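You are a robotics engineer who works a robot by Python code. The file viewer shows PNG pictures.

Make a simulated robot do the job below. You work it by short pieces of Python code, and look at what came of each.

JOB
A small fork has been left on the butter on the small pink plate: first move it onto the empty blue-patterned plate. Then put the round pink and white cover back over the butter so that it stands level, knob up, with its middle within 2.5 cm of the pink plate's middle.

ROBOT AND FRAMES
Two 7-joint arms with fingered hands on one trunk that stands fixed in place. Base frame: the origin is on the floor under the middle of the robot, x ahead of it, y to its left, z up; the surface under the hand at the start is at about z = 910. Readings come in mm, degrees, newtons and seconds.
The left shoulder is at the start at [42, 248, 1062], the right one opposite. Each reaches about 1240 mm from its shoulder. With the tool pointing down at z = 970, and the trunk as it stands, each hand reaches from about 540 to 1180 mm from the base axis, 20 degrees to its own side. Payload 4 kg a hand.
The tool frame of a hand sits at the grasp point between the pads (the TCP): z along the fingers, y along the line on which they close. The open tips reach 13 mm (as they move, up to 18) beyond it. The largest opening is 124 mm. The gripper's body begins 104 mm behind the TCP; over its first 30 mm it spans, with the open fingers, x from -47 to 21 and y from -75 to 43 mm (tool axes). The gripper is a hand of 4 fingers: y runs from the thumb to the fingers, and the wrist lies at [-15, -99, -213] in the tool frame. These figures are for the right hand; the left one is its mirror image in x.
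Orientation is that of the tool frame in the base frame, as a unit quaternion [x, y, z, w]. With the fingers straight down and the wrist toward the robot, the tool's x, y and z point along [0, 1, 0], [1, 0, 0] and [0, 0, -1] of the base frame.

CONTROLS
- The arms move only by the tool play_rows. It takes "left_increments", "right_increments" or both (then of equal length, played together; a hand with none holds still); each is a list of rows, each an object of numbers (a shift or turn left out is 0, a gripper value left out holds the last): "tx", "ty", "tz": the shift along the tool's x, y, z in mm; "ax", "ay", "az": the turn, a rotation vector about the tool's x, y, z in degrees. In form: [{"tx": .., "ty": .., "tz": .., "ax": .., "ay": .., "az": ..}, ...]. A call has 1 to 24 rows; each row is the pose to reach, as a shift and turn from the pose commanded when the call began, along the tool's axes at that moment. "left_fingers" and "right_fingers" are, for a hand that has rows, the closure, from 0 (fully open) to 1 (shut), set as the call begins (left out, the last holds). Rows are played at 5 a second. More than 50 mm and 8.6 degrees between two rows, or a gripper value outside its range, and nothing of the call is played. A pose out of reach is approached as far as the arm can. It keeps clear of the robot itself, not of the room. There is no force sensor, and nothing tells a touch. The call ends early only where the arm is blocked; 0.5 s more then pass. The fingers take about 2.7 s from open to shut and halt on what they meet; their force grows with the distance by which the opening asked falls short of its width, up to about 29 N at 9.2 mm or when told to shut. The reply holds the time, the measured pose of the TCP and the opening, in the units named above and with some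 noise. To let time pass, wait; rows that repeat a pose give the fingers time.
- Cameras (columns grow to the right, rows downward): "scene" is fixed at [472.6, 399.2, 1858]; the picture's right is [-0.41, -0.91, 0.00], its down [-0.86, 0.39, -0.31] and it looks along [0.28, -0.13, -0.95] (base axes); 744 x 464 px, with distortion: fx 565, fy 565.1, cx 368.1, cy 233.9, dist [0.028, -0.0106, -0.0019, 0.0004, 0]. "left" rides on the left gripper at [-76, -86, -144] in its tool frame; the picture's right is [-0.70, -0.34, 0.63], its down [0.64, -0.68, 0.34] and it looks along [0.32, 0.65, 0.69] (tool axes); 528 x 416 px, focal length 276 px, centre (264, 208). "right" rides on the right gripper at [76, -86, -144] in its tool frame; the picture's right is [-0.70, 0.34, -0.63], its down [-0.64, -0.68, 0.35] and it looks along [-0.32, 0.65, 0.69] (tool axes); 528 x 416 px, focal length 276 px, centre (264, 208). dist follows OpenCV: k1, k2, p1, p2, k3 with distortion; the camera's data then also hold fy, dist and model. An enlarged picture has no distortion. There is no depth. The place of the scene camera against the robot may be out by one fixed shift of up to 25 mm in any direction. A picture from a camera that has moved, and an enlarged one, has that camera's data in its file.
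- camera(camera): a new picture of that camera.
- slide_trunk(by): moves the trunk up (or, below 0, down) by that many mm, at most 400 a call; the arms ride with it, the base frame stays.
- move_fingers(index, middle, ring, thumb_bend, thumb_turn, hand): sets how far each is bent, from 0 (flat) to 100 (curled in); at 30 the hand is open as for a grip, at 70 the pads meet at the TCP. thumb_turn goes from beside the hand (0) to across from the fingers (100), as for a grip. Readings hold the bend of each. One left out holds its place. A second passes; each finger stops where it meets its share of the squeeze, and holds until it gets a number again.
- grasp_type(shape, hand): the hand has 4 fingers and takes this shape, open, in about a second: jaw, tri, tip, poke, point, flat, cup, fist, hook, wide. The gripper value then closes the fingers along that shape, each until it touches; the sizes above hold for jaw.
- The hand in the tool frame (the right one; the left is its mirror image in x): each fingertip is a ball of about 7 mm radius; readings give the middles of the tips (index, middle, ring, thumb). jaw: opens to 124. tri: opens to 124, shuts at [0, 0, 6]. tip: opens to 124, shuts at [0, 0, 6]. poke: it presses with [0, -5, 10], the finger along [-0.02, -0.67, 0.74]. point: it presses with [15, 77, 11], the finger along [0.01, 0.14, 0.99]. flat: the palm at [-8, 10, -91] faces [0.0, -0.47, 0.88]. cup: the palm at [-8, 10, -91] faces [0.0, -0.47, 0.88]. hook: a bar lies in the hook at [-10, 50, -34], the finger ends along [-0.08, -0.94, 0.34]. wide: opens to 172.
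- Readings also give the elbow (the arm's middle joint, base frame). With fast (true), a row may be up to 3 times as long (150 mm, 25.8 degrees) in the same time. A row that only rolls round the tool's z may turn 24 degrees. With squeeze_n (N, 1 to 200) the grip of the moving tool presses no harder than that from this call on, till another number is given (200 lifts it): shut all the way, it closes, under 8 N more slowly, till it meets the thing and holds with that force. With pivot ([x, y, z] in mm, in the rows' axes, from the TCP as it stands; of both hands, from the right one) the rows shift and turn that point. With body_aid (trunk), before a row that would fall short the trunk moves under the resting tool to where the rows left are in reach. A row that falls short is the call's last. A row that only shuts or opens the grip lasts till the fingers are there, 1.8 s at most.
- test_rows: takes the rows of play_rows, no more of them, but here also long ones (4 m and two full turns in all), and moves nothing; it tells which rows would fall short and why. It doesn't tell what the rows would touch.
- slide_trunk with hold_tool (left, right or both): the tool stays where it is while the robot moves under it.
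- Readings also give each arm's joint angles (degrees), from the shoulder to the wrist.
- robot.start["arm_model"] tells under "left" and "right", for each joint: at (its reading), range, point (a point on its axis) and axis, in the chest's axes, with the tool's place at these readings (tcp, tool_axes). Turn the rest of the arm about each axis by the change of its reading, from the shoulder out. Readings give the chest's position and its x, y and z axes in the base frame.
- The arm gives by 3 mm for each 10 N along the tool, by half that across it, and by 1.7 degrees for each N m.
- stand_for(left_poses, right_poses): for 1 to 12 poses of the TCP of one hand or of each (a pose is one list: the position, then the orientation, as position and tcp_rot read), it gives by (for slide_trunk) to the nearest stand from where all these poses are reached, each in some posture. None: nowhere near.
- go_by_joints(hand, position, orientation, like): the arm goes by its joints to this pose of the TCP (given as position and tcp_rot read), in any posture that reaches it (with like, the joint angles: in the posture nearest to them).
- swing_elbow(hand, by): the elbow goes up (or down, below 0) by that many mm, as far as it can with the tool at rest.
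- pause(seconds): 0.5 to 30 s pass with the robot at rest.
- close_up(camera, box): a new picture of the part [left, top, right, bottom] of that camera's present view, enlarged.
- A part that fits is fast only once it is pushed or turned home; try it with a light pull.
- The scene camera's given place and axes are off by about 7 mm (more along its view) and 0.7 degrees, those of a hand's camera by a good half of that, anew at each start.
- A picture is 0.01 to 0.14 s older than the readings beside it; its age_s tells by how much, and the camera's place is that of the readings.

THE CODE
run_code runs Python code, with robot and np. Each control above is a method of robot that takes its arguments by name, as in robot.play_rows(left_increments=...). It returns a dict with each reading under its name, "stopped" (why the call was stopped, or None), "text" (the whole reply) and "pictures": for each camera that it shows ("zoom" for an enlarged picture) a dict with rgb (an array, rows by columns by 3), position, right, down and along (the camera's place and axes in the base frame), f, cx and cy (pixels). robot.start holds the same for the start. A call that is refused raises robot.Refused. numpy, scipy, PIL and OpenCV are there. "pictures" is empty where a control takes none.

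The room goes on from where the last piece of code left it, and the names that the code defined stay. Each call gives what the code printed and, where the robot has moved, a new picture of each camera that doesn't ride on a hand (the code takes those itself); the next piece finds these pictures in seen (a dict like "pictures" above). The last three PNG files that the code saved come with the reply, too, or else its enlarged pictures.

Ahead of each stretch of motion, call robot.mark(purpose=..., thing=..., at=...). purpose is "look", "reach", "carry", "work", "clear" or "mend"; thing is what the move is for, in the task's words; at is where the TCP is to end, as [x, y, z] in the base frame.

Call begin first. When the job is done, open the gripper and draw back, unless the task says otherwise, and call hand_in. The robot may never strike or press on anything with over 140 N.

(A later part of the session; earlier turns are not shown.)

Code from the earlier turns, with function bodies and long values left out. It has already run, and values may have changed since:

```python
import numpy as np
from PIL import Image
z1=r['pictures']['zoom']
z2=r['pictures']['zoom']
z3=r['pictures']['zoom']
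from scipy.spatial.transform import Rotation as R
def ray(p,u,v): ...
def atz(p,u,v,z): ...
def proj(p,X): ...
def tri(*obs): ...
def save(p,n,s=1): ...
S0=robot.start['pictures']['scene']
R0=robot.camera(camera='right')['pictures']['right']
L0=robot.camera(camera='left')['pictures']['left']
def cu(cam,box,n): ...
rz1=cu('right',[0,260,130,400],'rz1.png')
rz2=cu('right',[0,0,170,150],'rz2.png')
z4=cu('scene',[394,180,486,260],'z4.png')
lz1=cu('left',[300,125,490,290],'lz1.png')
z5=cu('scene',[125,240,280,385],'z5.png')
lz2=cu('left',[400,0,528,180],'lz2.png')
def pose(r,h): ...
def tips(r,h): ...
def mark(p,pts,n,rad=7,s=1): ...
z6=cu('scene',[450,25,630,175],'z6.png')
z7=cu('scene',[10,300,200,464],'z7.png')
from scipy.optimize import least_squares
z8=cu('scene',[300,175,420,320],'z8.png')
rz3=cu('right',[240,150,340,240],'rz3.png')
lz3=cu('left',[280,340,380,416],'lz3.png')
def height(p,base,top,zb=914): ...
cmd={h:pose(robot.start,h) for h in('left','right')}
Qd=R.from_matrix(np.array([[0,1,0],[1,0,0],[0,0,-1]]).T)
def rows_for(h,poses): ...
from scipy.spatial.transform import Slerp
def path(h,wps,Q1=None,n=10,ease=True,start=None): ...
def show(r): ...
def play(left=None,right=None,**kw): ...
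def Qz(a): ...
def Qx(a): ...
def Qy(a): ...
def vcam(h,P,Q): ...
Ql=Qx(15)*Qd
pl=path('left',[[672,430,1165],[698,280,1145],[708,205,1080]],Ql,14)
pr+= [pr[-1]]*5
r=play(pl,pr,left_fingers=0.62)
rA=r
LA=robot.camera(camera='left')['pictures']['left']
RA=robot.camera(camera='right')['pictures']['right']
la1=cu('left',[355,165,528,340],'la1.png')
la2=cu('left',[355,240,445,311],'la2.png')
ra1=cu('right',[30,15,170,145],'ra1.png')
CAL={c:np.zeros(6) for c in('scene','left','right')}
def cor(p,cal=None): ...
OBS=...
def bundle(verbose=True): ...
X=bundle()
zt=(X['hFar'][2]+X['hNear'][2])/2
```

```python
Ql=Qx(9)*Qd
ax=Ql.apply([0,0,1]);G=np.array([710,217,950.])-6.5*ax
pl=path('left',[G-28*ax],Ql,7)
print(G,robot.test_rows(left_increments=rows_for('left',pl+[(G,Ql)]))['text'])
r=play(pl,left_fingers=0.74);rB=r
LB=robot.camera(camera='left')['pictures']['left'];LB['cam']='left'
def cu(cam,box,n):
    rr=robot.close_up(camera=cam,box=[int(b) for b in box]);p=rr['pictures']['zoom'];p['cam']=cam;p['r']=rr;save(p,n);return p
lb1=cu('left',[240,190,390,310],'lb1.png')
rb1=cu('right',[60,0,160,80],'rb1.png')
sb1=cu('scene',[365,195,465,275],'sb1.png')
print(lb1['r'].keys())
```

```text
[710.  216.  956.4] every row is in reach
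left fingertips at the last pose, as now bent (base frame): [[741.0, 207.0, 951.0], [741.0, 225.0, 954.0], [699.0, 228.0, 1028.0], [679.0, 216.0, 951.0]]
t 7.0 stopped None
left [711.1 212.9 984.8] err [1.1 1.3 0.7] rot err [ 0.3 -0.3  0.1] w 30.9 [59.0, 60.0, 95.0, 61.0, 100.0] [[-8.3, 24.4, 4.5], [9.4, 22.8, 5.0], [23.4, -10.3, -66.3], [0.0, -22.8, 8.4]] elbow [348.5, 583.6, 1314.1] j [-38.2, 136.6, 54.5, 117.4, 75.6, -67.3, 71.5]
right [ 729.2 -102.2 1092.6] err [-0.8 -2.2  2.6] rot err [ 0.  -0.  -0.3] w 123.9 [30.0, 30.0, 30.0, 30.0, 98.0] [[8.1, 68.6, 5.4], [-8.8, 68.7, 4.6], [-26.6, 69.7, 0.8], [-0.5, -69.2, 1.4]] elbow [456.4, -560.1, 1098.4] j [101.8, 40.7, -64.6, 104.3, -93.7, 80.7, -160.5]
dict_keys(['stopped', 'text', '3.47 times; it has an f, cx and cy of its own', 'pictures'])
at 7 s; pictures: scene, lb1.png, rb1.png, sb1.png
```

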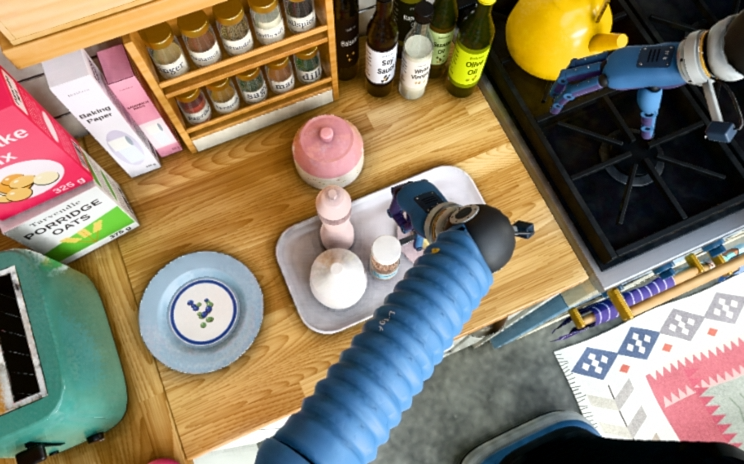

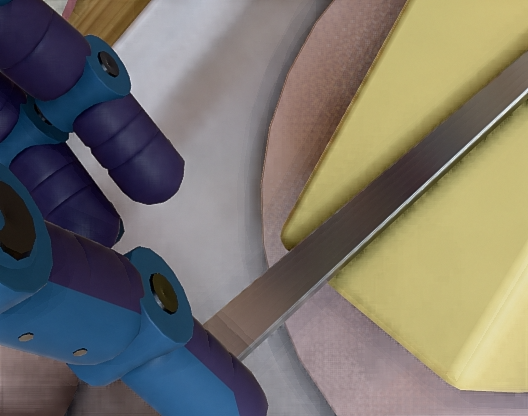

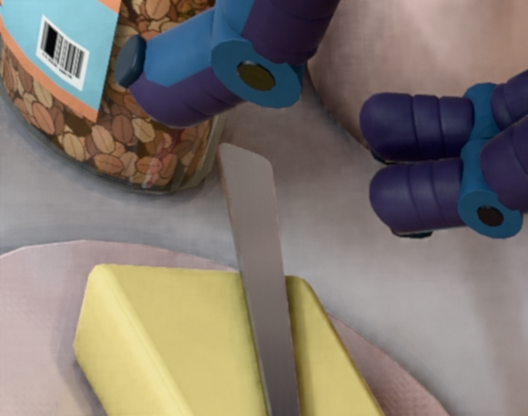

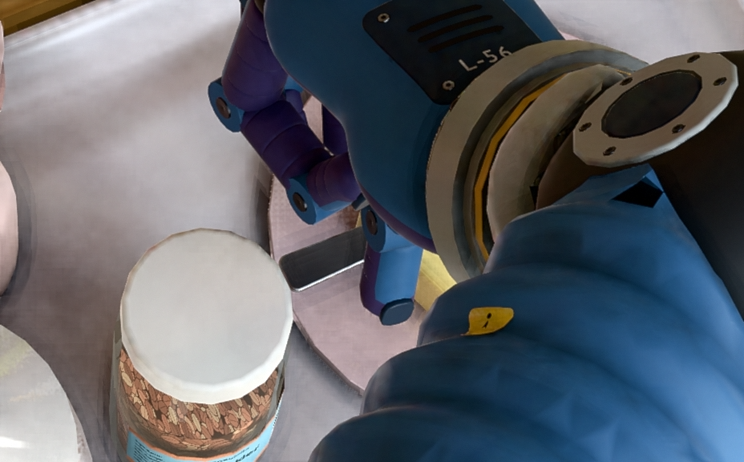

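```python
lb2=cu('left',[250,235,350,345],'lb2.png')
PB,QB=pose(rB,'left')
def T(n,*obs):
    X,e=tri(*[(cor(p),u,v) for p,u,v in obs]);print(n,X,np.round(e,1),'tool',QB.inv().apply(X-PB));return X
T('thumbpin',(rb1,255,74),(lb1,165,292))
T('idxpin',(rb1,490,215),(lb1,108,63))
T('idxball',(rb1,403,198),(lb1,148,168))
T('midball',(rb1,393,126),(lb1,88,218))
T('thumbnail',(rb1,129,61),(sb1,397,312))
T('thumbball',(rb1,166,88),(sb1,386,290))
T('buttercorner',(rb1,304,279),(lb1,284,243))
T('crossnear',(rb1,239,268),(lb1,328,281))
print(proj(cor(lb1),X['hFar']),proj(cor(lb1),X['hNear']),proj(cor(rb1),X['hFar']),proj(cor(rb1),X['hNear']))
print(tips(rB,'left'))
def marks(p,pts,n,rad=7):mark(cor(p),pts,n,rad)
marks(rb1,tips(rB,'left'),'rb1.png');marks(lb2,tips(rB,'left'),'lb2.png')
```

```text
thumbpin [698.9 196.9 999.4] [1.3 1.3] tool [-13.4 -12.2 -17. ]
idxpin [748.3 190.7 993.1] [1.4 1.4] tool [-20.7  37.2 -11.6]
idxball [735.1 203.  978.5] [1.3 1.3] tool [-10.9  24.    4.7]
midball [733.1 217.6 984.2] [1.1 1.1] tool [ 4.4 22.   1.5]
thumbnail [680.7 212.  977.9] [0.2 0.2] tool [ -1.9 -30.4   6.6]
thumbball [688.1 211.6 975.3] [0.4 0.4] tool [ -2.8 -23.1   9. ]
buttercorner [721.6 202.9 945.5] [0.7 0.7] tool [-16.3  10.3  37.2]
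crossnear [706.7 196.7 948.7] [1.2 1.2] tool [-21.8  -4.6  33. ]
[196.3 342.6] [220.  386.2] [270.4 158. ] [220.4 142.7]
[[ 735.5  205.5  979.1]
 [ 733.9  223.   981.5]
 [ 700.5  225.2 1054. ]
 [ 688.3  214.2  976.4]]
at 7 s; pictures: rb1.png, lb2.png
```

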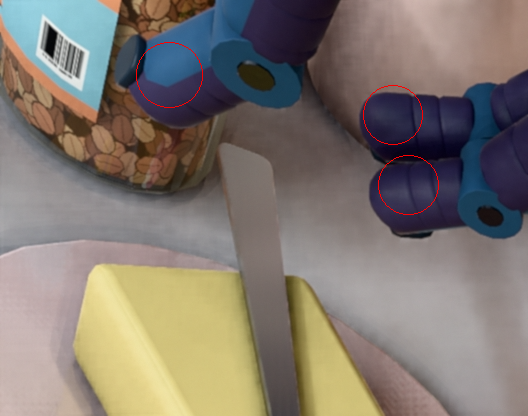

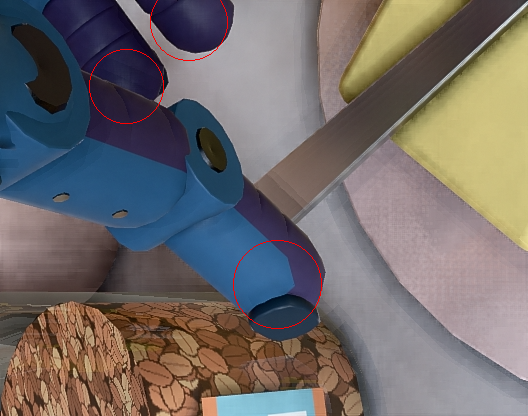

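```python
def attoolx(p,u,v,x,P=PB,Q=QB):
    o,d=ray(cor(p),u,v);o=Q.inv().apply(o-P);d=Q.inv().apply(d);return o+d*(x-o[0])/d[0]
for x in(-7,-9,-11):print(x,attoolx(rb1,255,74,x),attoolx(lb1,165,292,x),attoolx(sb1,371,222,-x))
print('idx ball',attoolx(rb1,403,198,-8.3),attoolx(lb1,148,168,-8.3))
print('mid ball',attoolx(rb1,393,126,9.4),attoolx(lb1,88,218,9.4))
print('thumb ball',attoolx(rb1,166,88,0),attoolx(lb2,285,283,0),attoolx(sb1,386,290,0))
for u,v in[(204,324),(284,256),(400,157),(527,50)]:print('far edge',atz(cor(lb1),u,v,951))
for u,v in[(238,358),(328,277),(527,89)]:print('near edge',atz(cor(lb1),u,v,951))
print(atz(cor(rb1),222,145,951),atz(cor(rb1),270,161,951),atz(cor(sb1),280,259,951),atz(cor(sb1),295,290,951))
```

```text
-7 [ -7.  -10.8  -8.7] [-7.  -4.7 -5.9] [  7.  -13.  -28.1]
-9 [ -9.  -11.4 -10.9] [-9.  -6.9 -9.9] [  9.  -14.4 -33.1]
-11 [-11.  -12.1 -13.1] [-11.   -9.2 -13.9] [ 11.  -15.8 -38.1]
idx ball [-8.3 24.7  9.2] [-8.3 28.   8.4]
mid ball [ 9.4 23.8  8.2] [ 9.4 28.3  8.6]
thumb ball [  0.  -22.7  12.3] [  0.  -22.2  11.3] [  0.  -24.5   1.9]
far edge [717.8 227.1 951. ]
far edge [717.1 201.9 951. ]
far edge [716.3 169.7 951. ]
far edge [715.4 139.6 951. ]
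near edge [707. 223. 951.]
near edge [707.5 195.7 951. ]
near edge [709.9 144.1 951. ]
[705.1 229.8 951. ] [715.5 230.3 951. ] [715.2 230.1 951. ] [705.  230.1 951. ]
at 7 s; pictures: none, as the robot has not moved
```

```python
rz3['cam']='right';lz3['cam']='left'
tB=tips(rB,'left');tA=tips(rA,'left');t0r=tips(robot.start,'right');t0l=tips(robot.start,'left')
KNOWN=[(tB[0],[(rb1,403,198),(lb1,148,168)]),(tB[1],[(rb1,393,126),(lb1,88,218)]),(tB[3],[(rb1,166,88),(lb2,285,283),(sb1,386,290)]),
(t0r[0],[(rz3,168,215),(z6,167,185)]),(t0r[1],[(rz3,234,274),(z6,197,176)]),(t0r[2],[(rz3,316,322),(z6,227,158)]),
(t0l[0],[(z7,361,93),(L0,466/1.8,353/1.8)]),(t0l[1],[(L0,440/1.8,378/1.8)]),(t0l[2],[(L0,408/1.8,395/1.8)])]
OBS['hFar']+=[(rb1,270,161),(sb1,280,259)];OBS['hNear']+=[(rb1,222,145),(sb1,295,290)]
OBS['knob']=OBS['knob'][:2]
OBS['bcorner']=[(lb1,286,243),(la2,183,160),(rb1,303,280)]
OBS['crossN']=[(lb1,328,281),(la2,261,221)]
def bundle(verbose=True):
    names=list(OBS);X0=np.array([tri(*OBS[n])[0] for n in names]);cs=list(CAL)
    sig={'scene':[12,12,14,.5,.5,.5],'left':[2,2,3,.3,.3,.3],'right':[2,2,3,.3,.3,.3]}
    views=sorted({tuple(np.round(p['position'],1)) for o in list(OBS.values())+[k[1] for k in KNOWN] for p,_,_ in o if p['cam']!='scene'})
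    nv=len(views)
    def res(x):
        cal={c:x[6*i:6*i+6] for i,c in enumerate(cs)};V=x[18:18+6*nv].reshape(-1,6);X=x[18+6*nv:].reshape(-1,3);out=[cal[c]/sig[c] for c in cs]+[(V/[.4,.4,.4,.08,.08,.08]).ravel()];cache={}
        def get(p):
            if id(p) not in cache:
                k=tuple(np.round(p['position'],1));c=p['cam']
                cache[id(p)]=cor(p,{c:cal[c]+(V[views.index(k)] if k in views else 0)})
            return cache[id(p)]
        for n,Xn in zip(names,X):
            for p,u,v in OBS[n]:
                q=get(p);s=np.hypot(1.2,0.4*q['f']/np.linalg.norm(Xn-q['position']))
                out.append((proj(q,Xn)-[u,v])/s)
            if n.startswith('rack'):out.append([(Xn[2]-910)/4])
        for Xn,o in KNOWN:
            for p,u,v in o:
                q=get(p);s=np.hypot(1.2,0.9*q['f']/np.linalg.norm(Xn-q['position']))
                out.append((proj(q,Xn)-[u,v])/s)
        return np.concatenate(out)
    s=least_squares(res,np.r_[np.zeros(18+6*nv),X0.ravel()],loss='soft_l1')
    for i,c in enumerate(cs):CAL[c]=s.x[6*i:6*i+6]
    X=dict(zip(names,s.x[18+6*nv:].reshape(-1,3)))
    if verbose:
        print('cost',s.cost)
        for c in cs:print(c,CAL[c].round(2).tolist())
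        e=lambda Xn,o:np.round([np.linalg.norm(np.cross(Xn-ray(cor(p),u,v)[0],ray(cor(p),u,v)[1])) for p,u,v in o],1)
        for n in names:print(n,X[n],e(X[n],OBS[n]))
        for Xn,o in KNOWN:print('known',Xn,e(Xn,o))
    return X
X=bundle()
for x in(-9,-11,-13):print(x,attoolx(rb1,255,74,x),attoolx(lb1,165,292,x),attoolx(sb1,371,222,-x))
```

```text
cost 19.793894625395176
scene [-3.83, 8.33, 13.15, 0.59, 0.22, -0.57]
left [0.01, 0.11, 4.17, 0.16, -0.57, -0.06]
right [0.1, -0.0, -4.25, -0.1, -0.25, 0.15]
tineFar [718.5  93.9 950.3] [0.2 0.6 0.7 0.4]
tineNear [701.1  94.  950.1] [0.1 0.5 0.4 0.6]
headFar [718.6 133.1 950.7] [0.1 0.5 0.6 0.2]
headNear [701.5 133.1 950.3] [0.  0.4 0.3]
hFar [715.5 232.8 951.9] [0.4 0.4 0.5 0.3 0.3]
hNear [705.  232.6 951.5] [0.2 0.7 0.2 0.2 0.2]
knob [ 918.7  274.9 1007.9] [0.2 0.5]
b1 [720.9 580.9 918.5] [0.  0.5]
b2 [766.3 589.  914.6] [0.1 0.6]
b3 [759.1 563.  916. ] [0.3 0.6]
rackL [1030.2  499.5  909.3] [0.6 1.1]
rackR [1027.1  210.2  910.5] [0.5 2.1 2. ]
bcorner [720.4 203.6 946.9] [0.3 0.5 0.2]
crossN [702.1 194.  959.2] [0.2 0.6]
known [735.5 205.5 979.1] [1.5 0.4]
known [733.9 223.  981.5] [0.2 1.6]
known [688.3 214.2 976.4] [0.8 1.4 0.1]
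known [ 855.7   51.8 1092.1] [0.3 1.8]
known [ 855.8   34.9 1092.9] [0.1 0.5]
known [ 856.8   17.1 1096.7] [0.7 0.7]
known [ 688.   631.2 1157.7] [0.7 3.2]
known [ 688.1  648.  1158.6] [2.5]
known [ 689.6  664.1 1163.4] [2.5]
-9 [ -9.  -12.1 -13.9] [ -9.   -9.7 -12.5] [  9.  -12.7 -26.2]
-11 [-11.  -12.8 -16.1] [-11.  -11.9 -16.5] [ 11.  -14.1 -31.2]
-13 [-13.  -13.4 -18.2] [-13.  -14.1 -20.4] [ 13.  -15.5 -36.1]
at 7 s; pictures: none, as the robot has not moved
```

```python
G=np.array([710,217.8,955.4])
pl=path('left',[G-np.array([.8,.8,.5])],Ql,5)
r=play(pl);rC=r
lc1=cu('left',[240,190,390,310],'lc1.png')
rc1=cu('right',[60,0,160,80],'rc1.png')
sc1=cu('scene',[365,195,465,275],'sc1.png')
print(tips(r,'left'))
```

```text
t 8.5 stopped None
left [709.5 216.3 956.4] err [ 0.3 -0.7  1.5] rot err [ 0.1 -0.   0.2] w 30.9 [59.0, 60.0, 95.0, 61.0, 100.0] [[-8.3, 24.4, 4.5], [9.4, 22.8, 5.0], [23.4, -10.3, -66.3], [0.0, -22.8, 8.4]] elbow [352.0, 586.4, 1306.8] j [-39.6, 136.4, 53.0, 118.6, 72.9, -66.1, 73.6]
right [ 729.5 -102.3 1092.3] err [-0.5 -2.3  2.3] rot err [ 0.   0.1 -0.3] w 123.9 [30.0, 30.0, 30.0, 30.0, 98.0] [[8.1, 68.6, 5.4], [-8.8, 68.7, 4.6], [-26.6, 69.7, 0.8], [-0.5, -69.2, 1.4]] elbow [456.9, -562.3, 1093.8] j [101.8, 40.7, -64.6, 104.3, -93.7, 80.7, -160.5]
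[[ 733.9  208.9  950.7]
 [ 732.3  226.4  953. ]
 [ 699.1  228.9 1025.6]
 [ 686.7  217.6  948.1]]
at 8 s; pictures: scene, lc1.png, rc1.png, sc1.png
```

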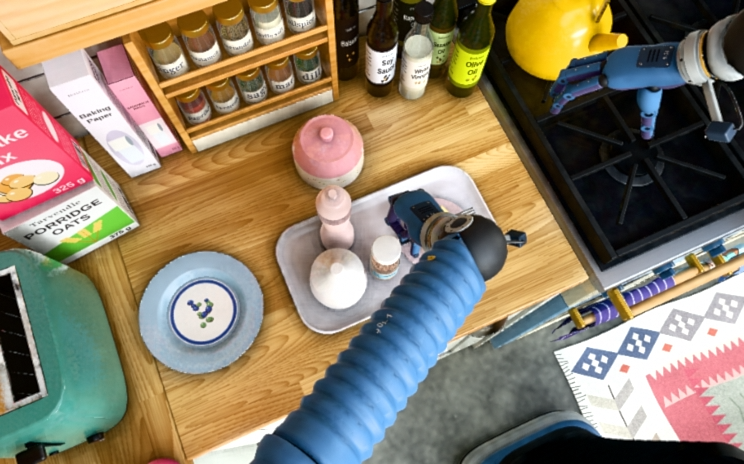

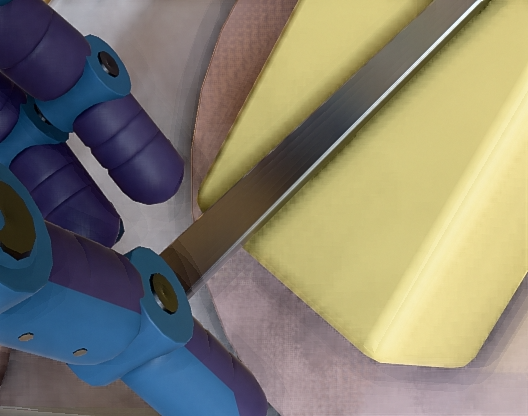

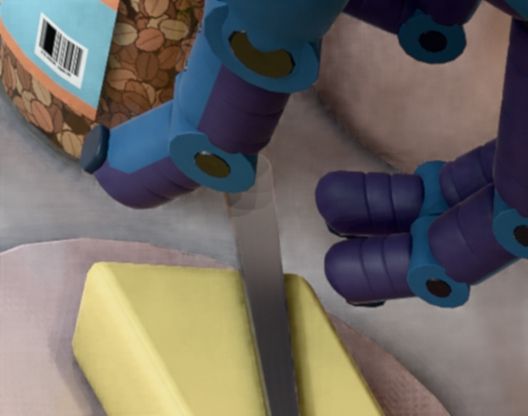

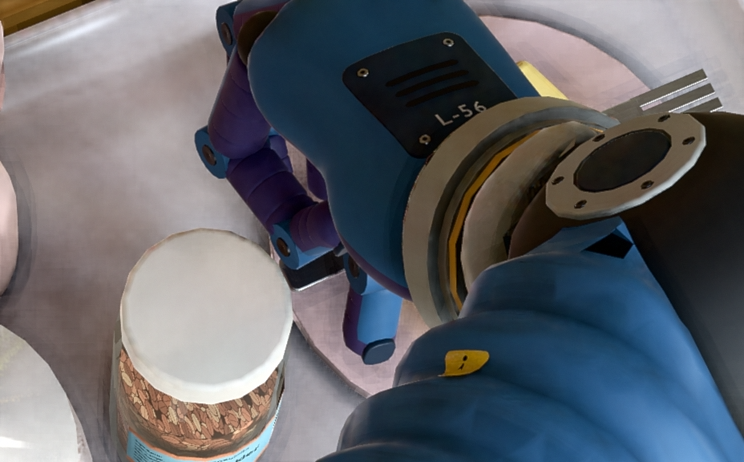

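```python
Pn=cmd['left'][0]+[.3,1.8,-1.0]
r=play([(Pn,Ql)]*5,left_fingers=1.0,squeeze_n=14);rD=r
ld1=cu('left',[240,130,440,310],'ld1.png')
rd1=cu('right',[60,0,160,80],'rd1.png')
print(tips(r,'left'))
```

```text
t 9.9 stopped None
left [710.1 218.5 955.8] err [ 0.6 -0.3  1.9] rot err [ 0.4 -0.   0.2] w 9.4 [67.0, 67.0, 97.0, 66.0, 100.0] [[-9.1, 11.3, 5.0], [9.3, 11.9, 5.1], [23.9, -11.0, -69.8], [0.5, -12.2, 6.6]] elbow [353.1, 586.9, 1306.5] j [-39.6, 136.2, 52.9, 118.5, 72.7, -66.0, 73.5]
right [ 729.5 -102.3 1092.3] err [-0.5 -2.3  2.3] rot err [ 0.   0.1 -0.3] w 123.9 [30.0, 30.0, 30.0, 30.0, 98.0] [[8.1, 68.6, 5.4], [-8.8, 68.7, 4.6], [-26.6, 69.7, 0.8], [-0.5, -69.2, 1.4]] elbow [456.9, -562.3, 1093.8] j [101.8, 40.7, -64.6, 104.3, -93.7, 80.7, -160.6]
[[ 721.4  210.4  949.4]
 [ 722.   228.5  952.3]
 [ 699.   230.6 1028.6]
 [ 697.9  220.   949.4]]
at 10 s; pictures: scene, ld1.png, rd1.png
```

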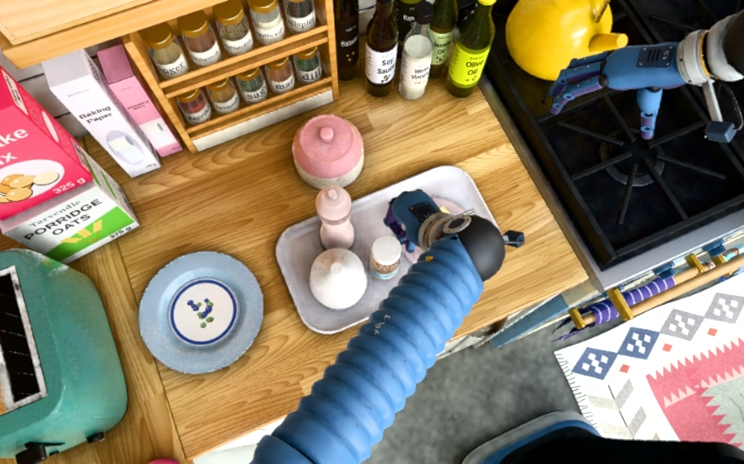

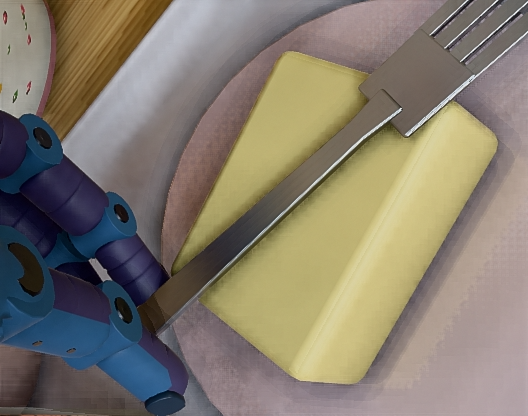

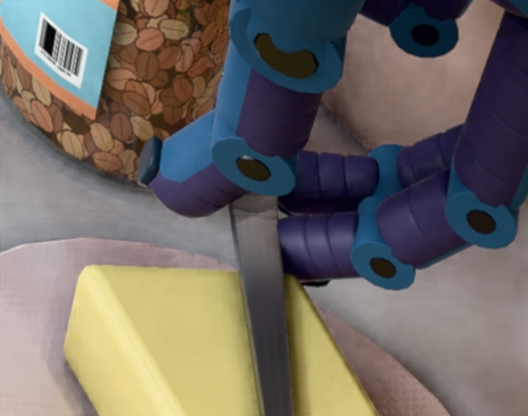

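```python
robot.mark(purpose='carry',thing='small fork',at=[740,628,935])
P0=cmd['left'][0]
r=play(path('left',[P0+[0,-6,45]],Ql,6));rE=r
le1=cu('left',[240,60,500,310],'le1.png')
re1=cu('right',[30,0,180,130],'re1.png')
se1=cu('scene',[365,175,505,285],'se1.png')
```

```text
t 11.5 stopped None
left [ 710.6  214.  1001.5] err [1.1 1.2 2.6] rot err [ 0.4 -0.   0.2] w 7.4 [67.0, 67.0, 100.0, 67.0, 100.0] [[-8.7, 11.5, 6.2], [9.7, 10.8, 4.9], [24.7, -6.0, -79.9], [0.3, -12.1, 7.3]] elbow [343.2, 583.0, 1323.9] j [-37.0, 136.6, 55.0, 116.8, 77.3, -67.9, 70.1]
right [ 729.7 -102.3 1092.1] err [-0.3 -2.3  2.1] rot err [ 0.   0.1 -0.3] w 123.9 [30.0, 30.0, 30.0, 30.0, 98.0] [[8.1, 68.6, 5.4], [-8.8, 68.7, 4.6], [-26.6, 69.7, 0.8], [-0.5, -69.2, 1.4]] elbow [456.9, -562.3, 1093.8] j [101.8, 40.7, -64.6, 104.3, -93.6, 80.7, -160.6]
at 12 s; pictures: scene, le1.png, re1.png, se1.png
```

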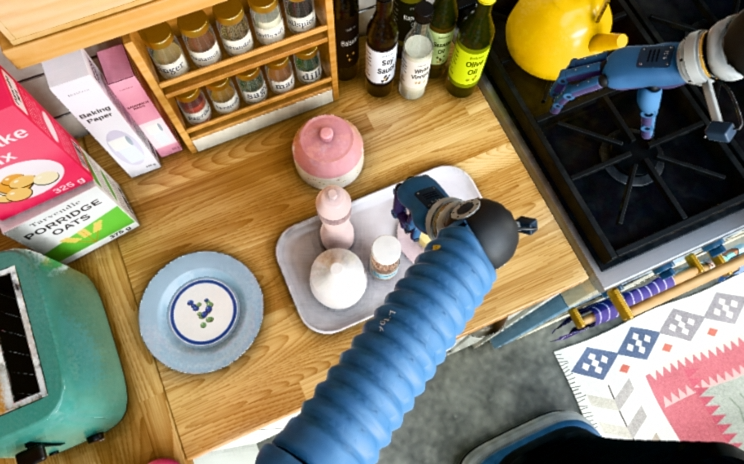

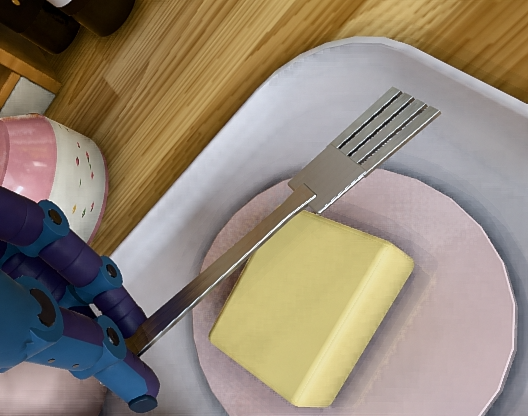

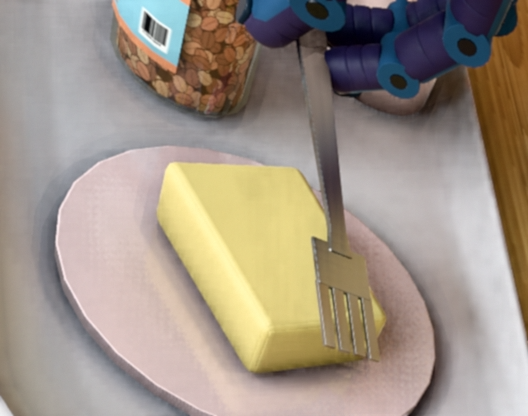

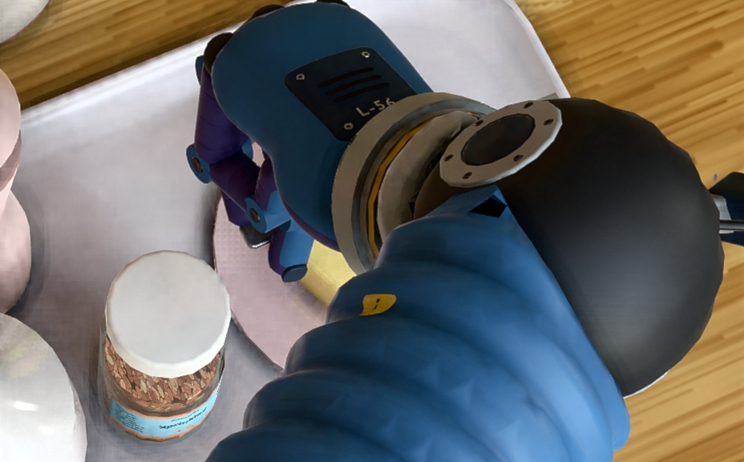

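```python
PE,QE=pose(rE,'left')
def T(n,*obs,P=None,Q=None):
    X,e=tri(*[(cor(p),u,v) for p,u,v in obs]);print(n,X,np.round(e,1),('tool',Q.inv().apply(X-P)) if P is not None else '');return X
F={}
for n,a,b in[('tineFar',(394,88),(379,360)),('tineNear',(441,113),(328,346)),('headFar',(290,182),(365,257)),('headNear',(319,213),(312,237))]:
    F[n]=T(n,(le1,*a),(re1,*b),P=PE,Q=QE)
def fitcircle(obs,c0,r0,z=None):
    def res(x):
        zz=x[3] if z is None else z
        return [np.linalg.norm(atz(cor(p),u,v,zz)[:2]-x[:2])-x[2] for p,u,v in obs]
    s=least_squares(res,[c0[0],c0[1],r0]+([c0[2]] if z is None else []));return s.x,np.round(s.fun,1)
rim=[(z5,385,37),(z5,565,222),(z5,350,424),(z5,170,243),(z5,510,86),(z5,230,103),(z5,512,356),(z5,222,370),(lz1,272,49),(lz1,444,195),(lz1,232,384),(lz1,72,228),(lz1,395,88),(lz1,130,109),(lz1,382,325),(lz1,115,338)]
print('blue rim',fitcircle(rim,[745,580,930],105))
ring=[(z5,385,126),(z5,479,225),(z5,365,334),(z5,268,235),(lz1,252,127),(lz1,341,208),(lz1,240,305),(lz1,146,220)]
print('blue ring',fitcircle(ring,[745,580,915],55))
```

```text
tineFar [719.6  88.5 987.1] [0. 0.] ('tool', array([-126.2,    8.7,   -6.3]))
tineNear [702.9  88.3 989. ] [0.4 0.4] ('tool', array([-126.1,   -8. ,   -8.2]))
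headFar [719.6 126.8 990.5] [0.2 0.2] ('tool', array([-87.8,   8.7,  -3.4]))
headNear [702.7 127.2 992.7] [0.1 0.1] ('tool', array([-87. ,  -8.1,  -5.5]))
blue rim (array([742.3, 573.2,  99.9, 928.6]), array([-0.3,  0.4,  0.2,  0.6, -0.8,  0.8,  2.7, -0.9, -0.3, -0.6, -0.4,
        0.1, -0. ,  0.1, -1.3, -0.2]))
blue ring (array([742. , 573.5,  54.3, 917.7]), array([ 0. , -0.2, -0. ,  0.2,  0.3, -0.1,  0.3, -0.4]))
at 12 s; pictures: none, as the robot has not moved
```

```python
T('sugar top',(z8,298,297),(LA,468/1.8,680/1.8))
for n,u,v,z in[('toaster',125,400,910),('toaster',100,300,910),('toaster',100,300,1090),('toaster',125,400,1090)]:print(n,atz(cor(S0),u,v,z))
Pf=np.array([742,629.5,934.])
pl=path('left',[[700,205,1050],[675,250,1095],[668,370,1105],[695,530,1085],[732,615,1020],Pf+[0,0,30]],Ql,22)
for a,_ in pl:print(a)
t=robot.test_rows(left_increments=rows_for('left',pl+[(Pf,Ql)]))['text'];print(t)
```

```text
sugar top [ 693.3  350.5 1014.7] [1.7 1.7] 
toaster [660.4 731.7 910. ]
toaster [832.2 724.8 910. ]
toaster [ 762.4  663.  1090. ]
toaster [ 623.8  668.5 1090. ]
[ 707.6  208.3 1014. ]
[ 704.6  204.5 1031.9]
[ 699.6  205.3 1051.2]
[ 691.2  215.2 1070.2]
[ 681.   234.4 1086.7]
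[ 672.2  259.7 1098.8]
[ 667.1  288.2 1105.3]
[ 665.6  319.1 1107.1]
[ 666.7  351.4 1106. ]
[ 669.2  384.4 1104.3]
[ 672.3  417.3 1102.8]
[ 676.5  449.6 1100.6]
[ 682.2  481.2 1096.9]
[ 689.4  511.5 1090.6]
[ 698.5  540.3 1081.2]
[ 708.7  566.7 1068.5]
[ 718.6  588.8 1052.9]
[ 726.9  605.7 1035.1]
[ 733.1  616.9 1015.9]
[737.2 623.3 996.6]
[739.9 627.  978.9]
[742.  629.5 964. ]
every row is in reach
left fingertips at the last pose, as now bent (base frame): [[753.0, 621.0, 929.0], [753.0, 638.0, 933.0], [736.0, 641.0, 1020.0], [730.0, 630.0, 930.0]]
at 12 s; pictures: scene
```

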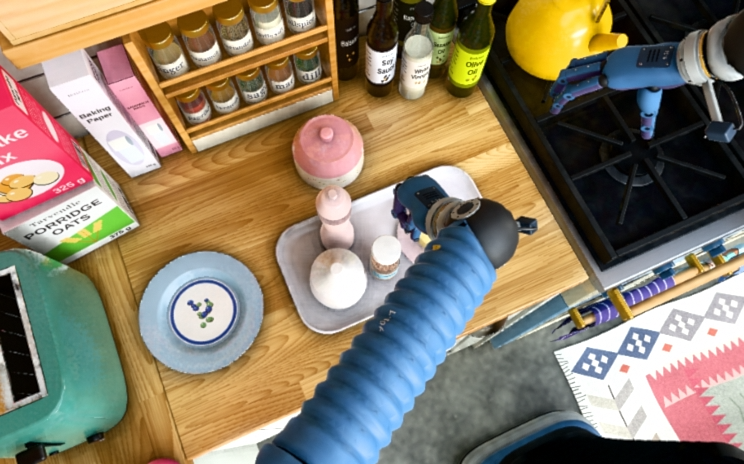

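```python
r=play(pl);rF=r
lf1=cu('left',[220,30,528,416],'lf1.png')
sf1=cu('scene',[125,240,280,385],'sf1.png')
```

```text
t 15.0 stopped stopped in row 16 (left hand): the arm was blocked; the commanded pose is now the measured one
left [ 690.7  504.6 1092. ] err [ -51.3 -124.9  128. ] rot err [ 0.2 -0.2 -0. ] w 7.3 [67.0, 68.0, 100.0, 67.0, 100.0] [[-9.9, 10.4, 6.2], [9.7, 10.8, 4.9], [24.7, -6.0, -79.9], [-0.9, -11.7, 7.6]] elbow [174.8, 724.8, 1222.7] j [-25.3, 110.5, 52.2, 108.9, 83.0, -72.9, 34.0]
right [ 729.6 -101.2 1091.4] err [-0.4 -1.2  1.4] rot err [ 0.  -0.  -0.3] w 123.9 [30.0, 30.0, 30.0, 30.0, 98.0] [[8.1, 68.6, 5.4], [-8.8, 68.7, 4.6], [-26.6, 69.7, 0.8], [-0.5, -69.2, 1.4]] elbow [456.9, -562.3, 1093.8] j [101.7, 40.7, -64.6, 104.2, -93.6, 80.7, -160.7]
at 15 s; pictures: scene, lf1.png, sf1.png
```

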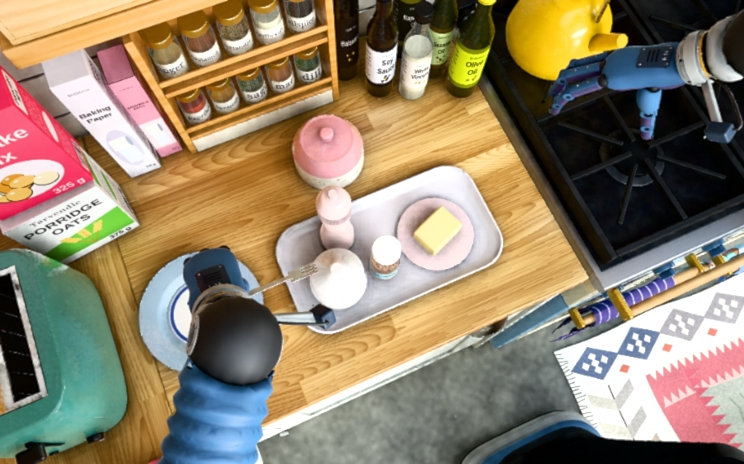

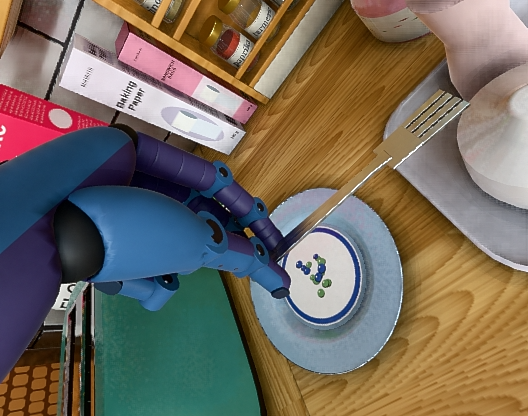

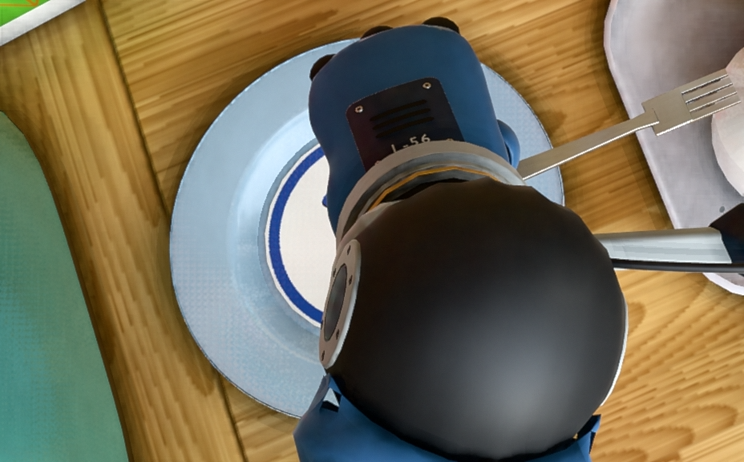

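```python
print(rF['text'])
cmd['left']=pose(rF,'left')
LF=robot.camera(camera='left')['pictures']['left'];LF['cam']='left';save(LF,'lf.png',1.8)
sf2=cu('scene',[0,300,330,464],'sf2.png')
Image.fromarray(L0['rgb'][270:416,0:528]).resize((1320,365),Image.LANCZOS).save('l0b.png')
```

```text
time_s: 15.0
left_position: [690.7, 504.6, 1092.0]
left_tcp_rot: [0.705, 0.705, 0.058, -0.055]
left_gripper_width: 7.3
left_shape: tri
left_bend: [67.0, 68.0, 100.0, 67.0, 100.0]
left_fingertips: [[-9.9, 10.4, 6.2], [9.7, 10.8, 4.9], [24.7, -6.0, -79.9], [-0.9, -11.7, 7.6]]
left_joint angles: [-25.3, 110.5, 52.2, 108.9, 83.0, -72.9, 34.0]
left_elbow: [174.8, 724.8, 1222.7]
right_position: [729.6, -101.2, 1091.4]
right_tcp_rot: [0.385, 0.923, 0.0, 0.0]
right_gripper_width: 123.9
right_shape: jaw
right_bend: [30.0, 30.0, 30.0, 30.0, 98.0]
right_fingertips: [[8.1, 68.6, 5.4], [-8.8, 68.7, 4.6], [-26.6, 69.7, 0.8], [-0.5, -69.2, 1.4]]
right_joint angles: [101.7, 40.7, -64.6, 104.2, -93.6, 80.7, -160.7]
right_elbow: [456.9, -562.3, 1093.8]
left joints allow a turn about the tool's z of: [190.0, -150.0]
trunk travel left (down, up): [-223.0, 254.0]
chest position: [8.0, 0.9, 1065.0]
chest axes: [[0.9872, 0.0001, -0.1592], [-0.0003, 1.0, -0.0015], [0.1592, 0.0015, 0.9872]]
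stopped in row 16 (left hand): the arm was blocked; the commanded pose is now the measured one
at 15 s; pictures: lf.png, sf2.png, l0b.png
```

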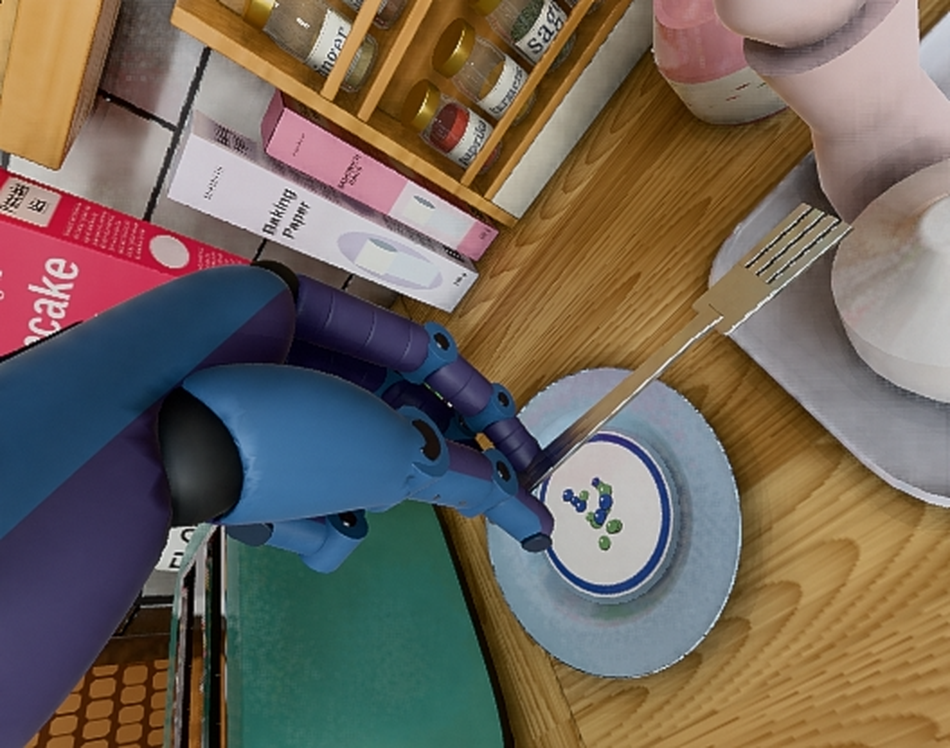

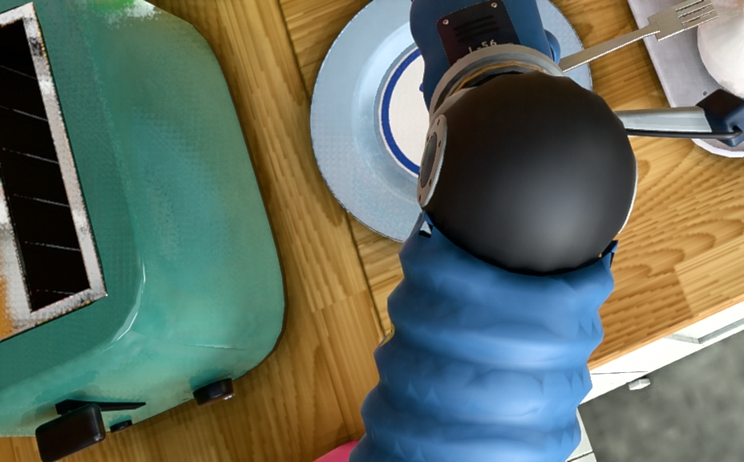

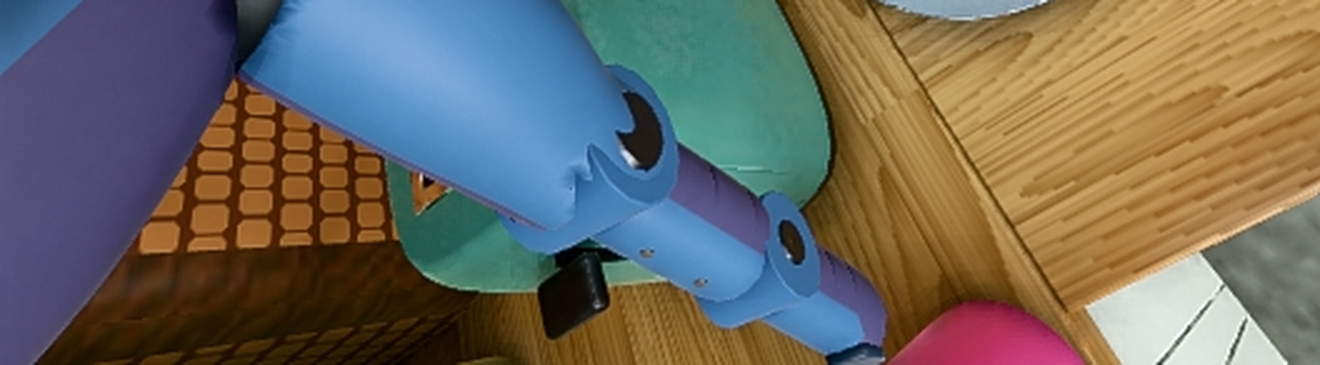

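```python
print('pink thing',tri((cor(L0),390,391),(cor(S0),163,459)))
PR,QR=cmd['right']
c=vcam('right',PR,QR);o,d=ray(c,175,140)
W=PR+QR.apply([-15,-99,-213]);W2=W+[-20,-20,0]
D=R.identity()
for _ in range(4):
    Q2=D*QR;P2=W2-Q2.apply([-15,-99,-213]);c2=vcam('right',P2,Q2)
    t=np.array([280,760,1170.])-c2['position'];t/=np.linalg.norm(t)
    a=np.cross(d,t);D=R.from_rotvec(a/np.linalg.norm(a)*np.arccos(d@t))
print(np.degrees(D.magnitude()),P2,c2['position'],[proj(c2,x) for x in([175,725,1223],[470,720,1050],[742,574,920],[0,900,1200],[200,900,1500],[200,700,910])])
sl=Slerp([0,1],R.concatenate([QR,Q2]));ts=np.arange(1,12)/11;ts=.5*ts+.5*ts*ts*(3-2*ts)
pr=[(W+(W2-W)*t-sl(t).apply([-15,-99,-213]),sl(t)) for t in ts]
print(robot.test_rows(right_increments=rows_for('right',pr))['text'])
```

```text
pink thing (array([554.7, 706.7, 902.2]), [np.float64(1.364411379391065), np.float64(1.3644113793910215)])
61.316020355159786 [ 554.9   -3.8 1216.5] [ 544.6 -159.5 1313.7] [array([139.1, 116.1]), array([224.8, 190.5]), array([299.9, 262.9]), array([110.6, 111.1]), array([175.2,  31.6]), array([136.6, 214.9])]
every row is in reach
right fingertips at the last pose, as now bent (base frame): [[562.0, 54.0, 1253.0], [576.0, 56.0, 1244.0], [593.0, 55.0, 1239.0], [538.0, -63.0, 1183.0]]
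at 15 s; pictures: scene
```

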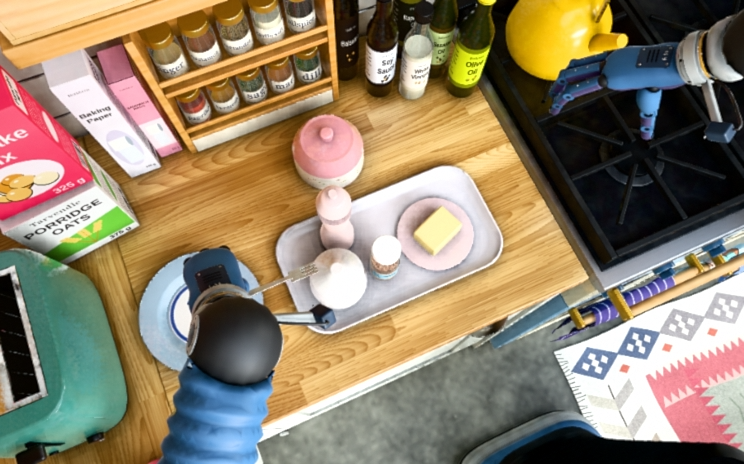

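```python
robot.mark(purpose='look',thing='what blocked the left arm',at=[float(x) for x in P2])
r=play(right=pr);rG=r
RG=robot.camera(camera='right')['pictures']['right'];RG['cam']='right';mark(RG,[r['left_elbow']],'rg.png',rad=60,s=1.8)
rg1=cu('right',[40,20,300,240],'rg1.png')
```

```text
t 17.4 stopped stopped in row 11 (right hand): the arm was blocked; the commanded pose is now the measured one
left [ 688.   507.5 1091.8] err [-2.7  2.9 -0.2] rot err [-0.  -0.   0.2] w 7.3 [67.0, 68.0, 100.0, 67.0, 100.0] [[-9.9, 10.4, 6.2], [9.7, 10.8, 4.9], [24.7, -6.0, -79.9], [-0.9, -11.7, 7.6]] elbow [180.4, 722.0, 1218.7] j [-25.5, 110.9, 52.1, 108.4, 83.1, -72.8, 33.9]
right [ 578.4   -4.1 1195.3] err [ 23.5  -0.3 -21.2] rot err [-6.  -3.  -5.9] w 123.9 [30.0, 30.0, 30.0, 30.0, 98.0] [[8.1, 68.6, 5.4], [-8.8, 68.7, 4.6], [-25.7, 70.4, 0.2], [-0.5, -69.2, 1.4]] elbow [478.4, -526.4, 987.7] j [86.3, 34.6, -42.3, 106.5, -57.7, 68.2, -172.1]
at 18 s; pictures: scene, rg.png, rg1.png
```

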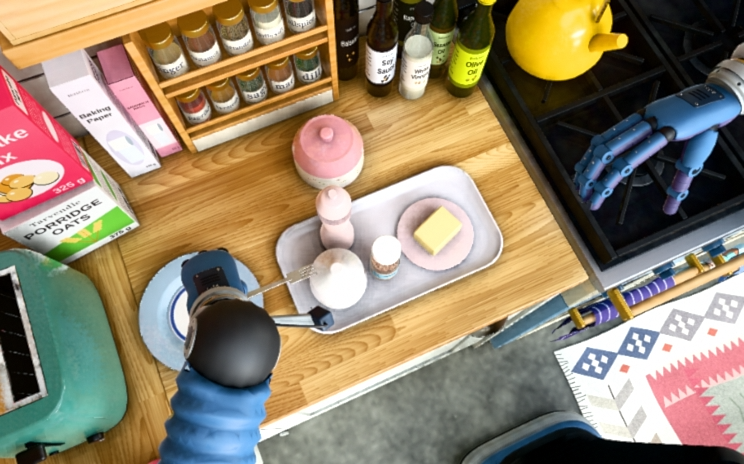

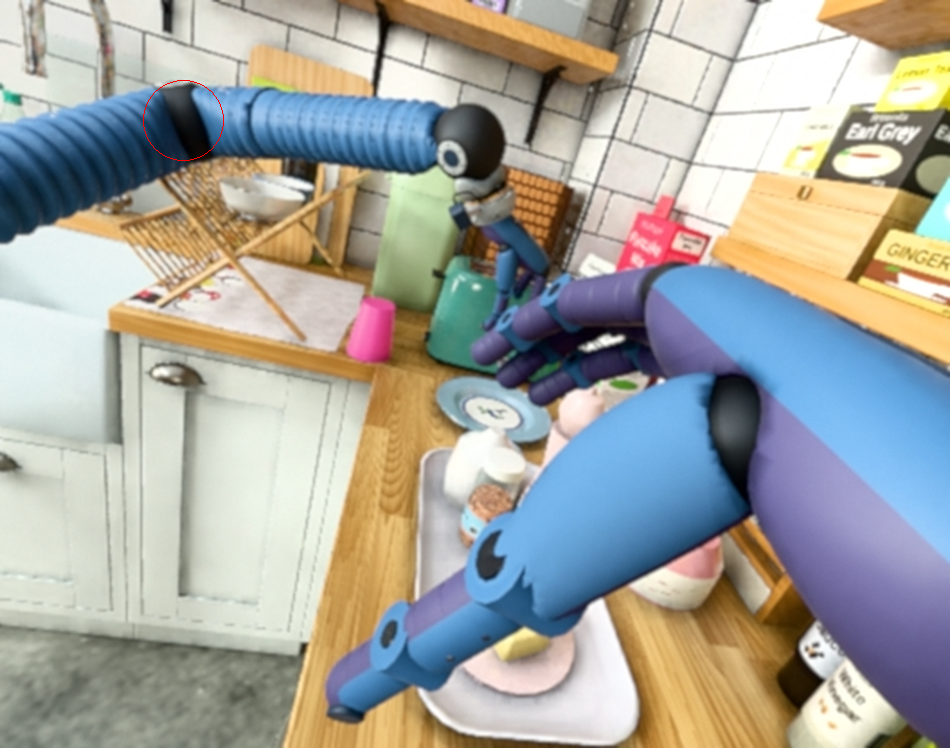

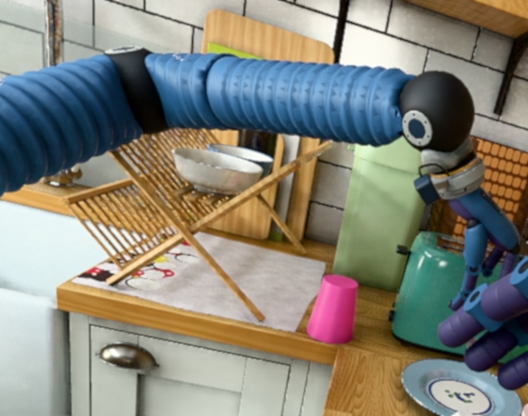

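```python
print(rG['text'])
cmd['right']=pose(rG,'right')
rg2=cu('right',[55,55,215,195],'rg2.png')
sg1=cu('scene',[540,120,744,360],'sg1.png')
q=cor(rg1)
for n,u,v in[('rack foot front L',108,284),('rack foot front R',263,319),('rack foot back R',304,253),('cup',332,340),('counter front',58,290)]:print(n,atz(q,u,v,912))
def aty(p,u,v,y):
    o,d=ray(cor(p),u,v);return o+d*(y-o[1])/d[1]
yy=atz(q,263,319,912)[1]
print(aty(rg1,112,152,yy),aty(rg1,183,232,yy),aty(rg1,333,145,yy),aty(rg1,150,133,722),aty(rg1,130,48,722))
for u,v in[(603,270),(744,215),(600,290),(690,265)]:print(atz(cor(S0),u,v,910))
```

```text
time_s: 17.4
left_position: [688.0, 507.5, 1091.8]
left_tcp_rot: [0.704, 0.706, 0.058, -0.055]
left_gripper_width: 7.3
left_shape: tri
left_bend: [67.0, 68.0, 100.0, 67.0, 100.0]
left_fingertips: [[-9.9, 10.4, 6.2], [9.7, 10.8, 4.9], [24.7, -6.0, -79.9], [-0.9, -11.7, 7.6]]
left_joint angles: [-25.5, 110.9, 52.1, 108.4, 83.1, -72.8, 33.9]
left_elbow: [180.4, 722.0, 1218.7]
right_position: [578.4, -4.1, 1195.3]
right_tcp_rot: [0.095, 0.932, 0.251, -0.245]
right_gripper_width: 123.9
right_shape: jaw
right_bend: [30.0, 30.0, 30.0, 30.0, 98.0]
right_fingertips: [[8.1, 68.6, 5.4], [-8.8, 68.7, 4.6], [-25.7, 70.4, 0.2], [-0.5, -69.2, 1.4]]
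right_joint angles: [86.3, 34.6, -42.3, 106.5, -57.7, 68.2, -172.1]
right_elbow: [478.4, -526.4, 987.7]
right joints allow a turn about the tool's z of: [360.0, 0.0]
trunk travel left (down, up): [-223.0, 254.0]
chest position: [1.7, 5.6, 1064.0]
chest axes: [[0.9879, -0.0008, -0.1552], [0.0002, 1.0, -0.0041], [0.1552, 0.004, 0.9879]]
stopped in row 11 (right hand): the arm was blocked; the commanded pose is now the measured one
rack foot front L [144.3 711.1 912. ]
rack foot front R [396.4 704.2 912. ]
rack foot back R [ 396.8 1132.6  912. ]
cup [518.6 679.3 912. ]
counter front [100.9 650.9 912. ]
[ 152.6  704.2 1126.2] [ 257.9  704.2 1031.4] [ 462.5  704.2 1219.4] [ 197.1  722.  1163.9] [ 167.3  722.  1269.4]
[537.2 -70.2 910. ]
[ 523.7 -347.1  910. ]
[509.3 -47.2 910. ]
[ 485.2 -209.5  910. ]
at 18 s; pictures: rg2.png, sg1.png
```

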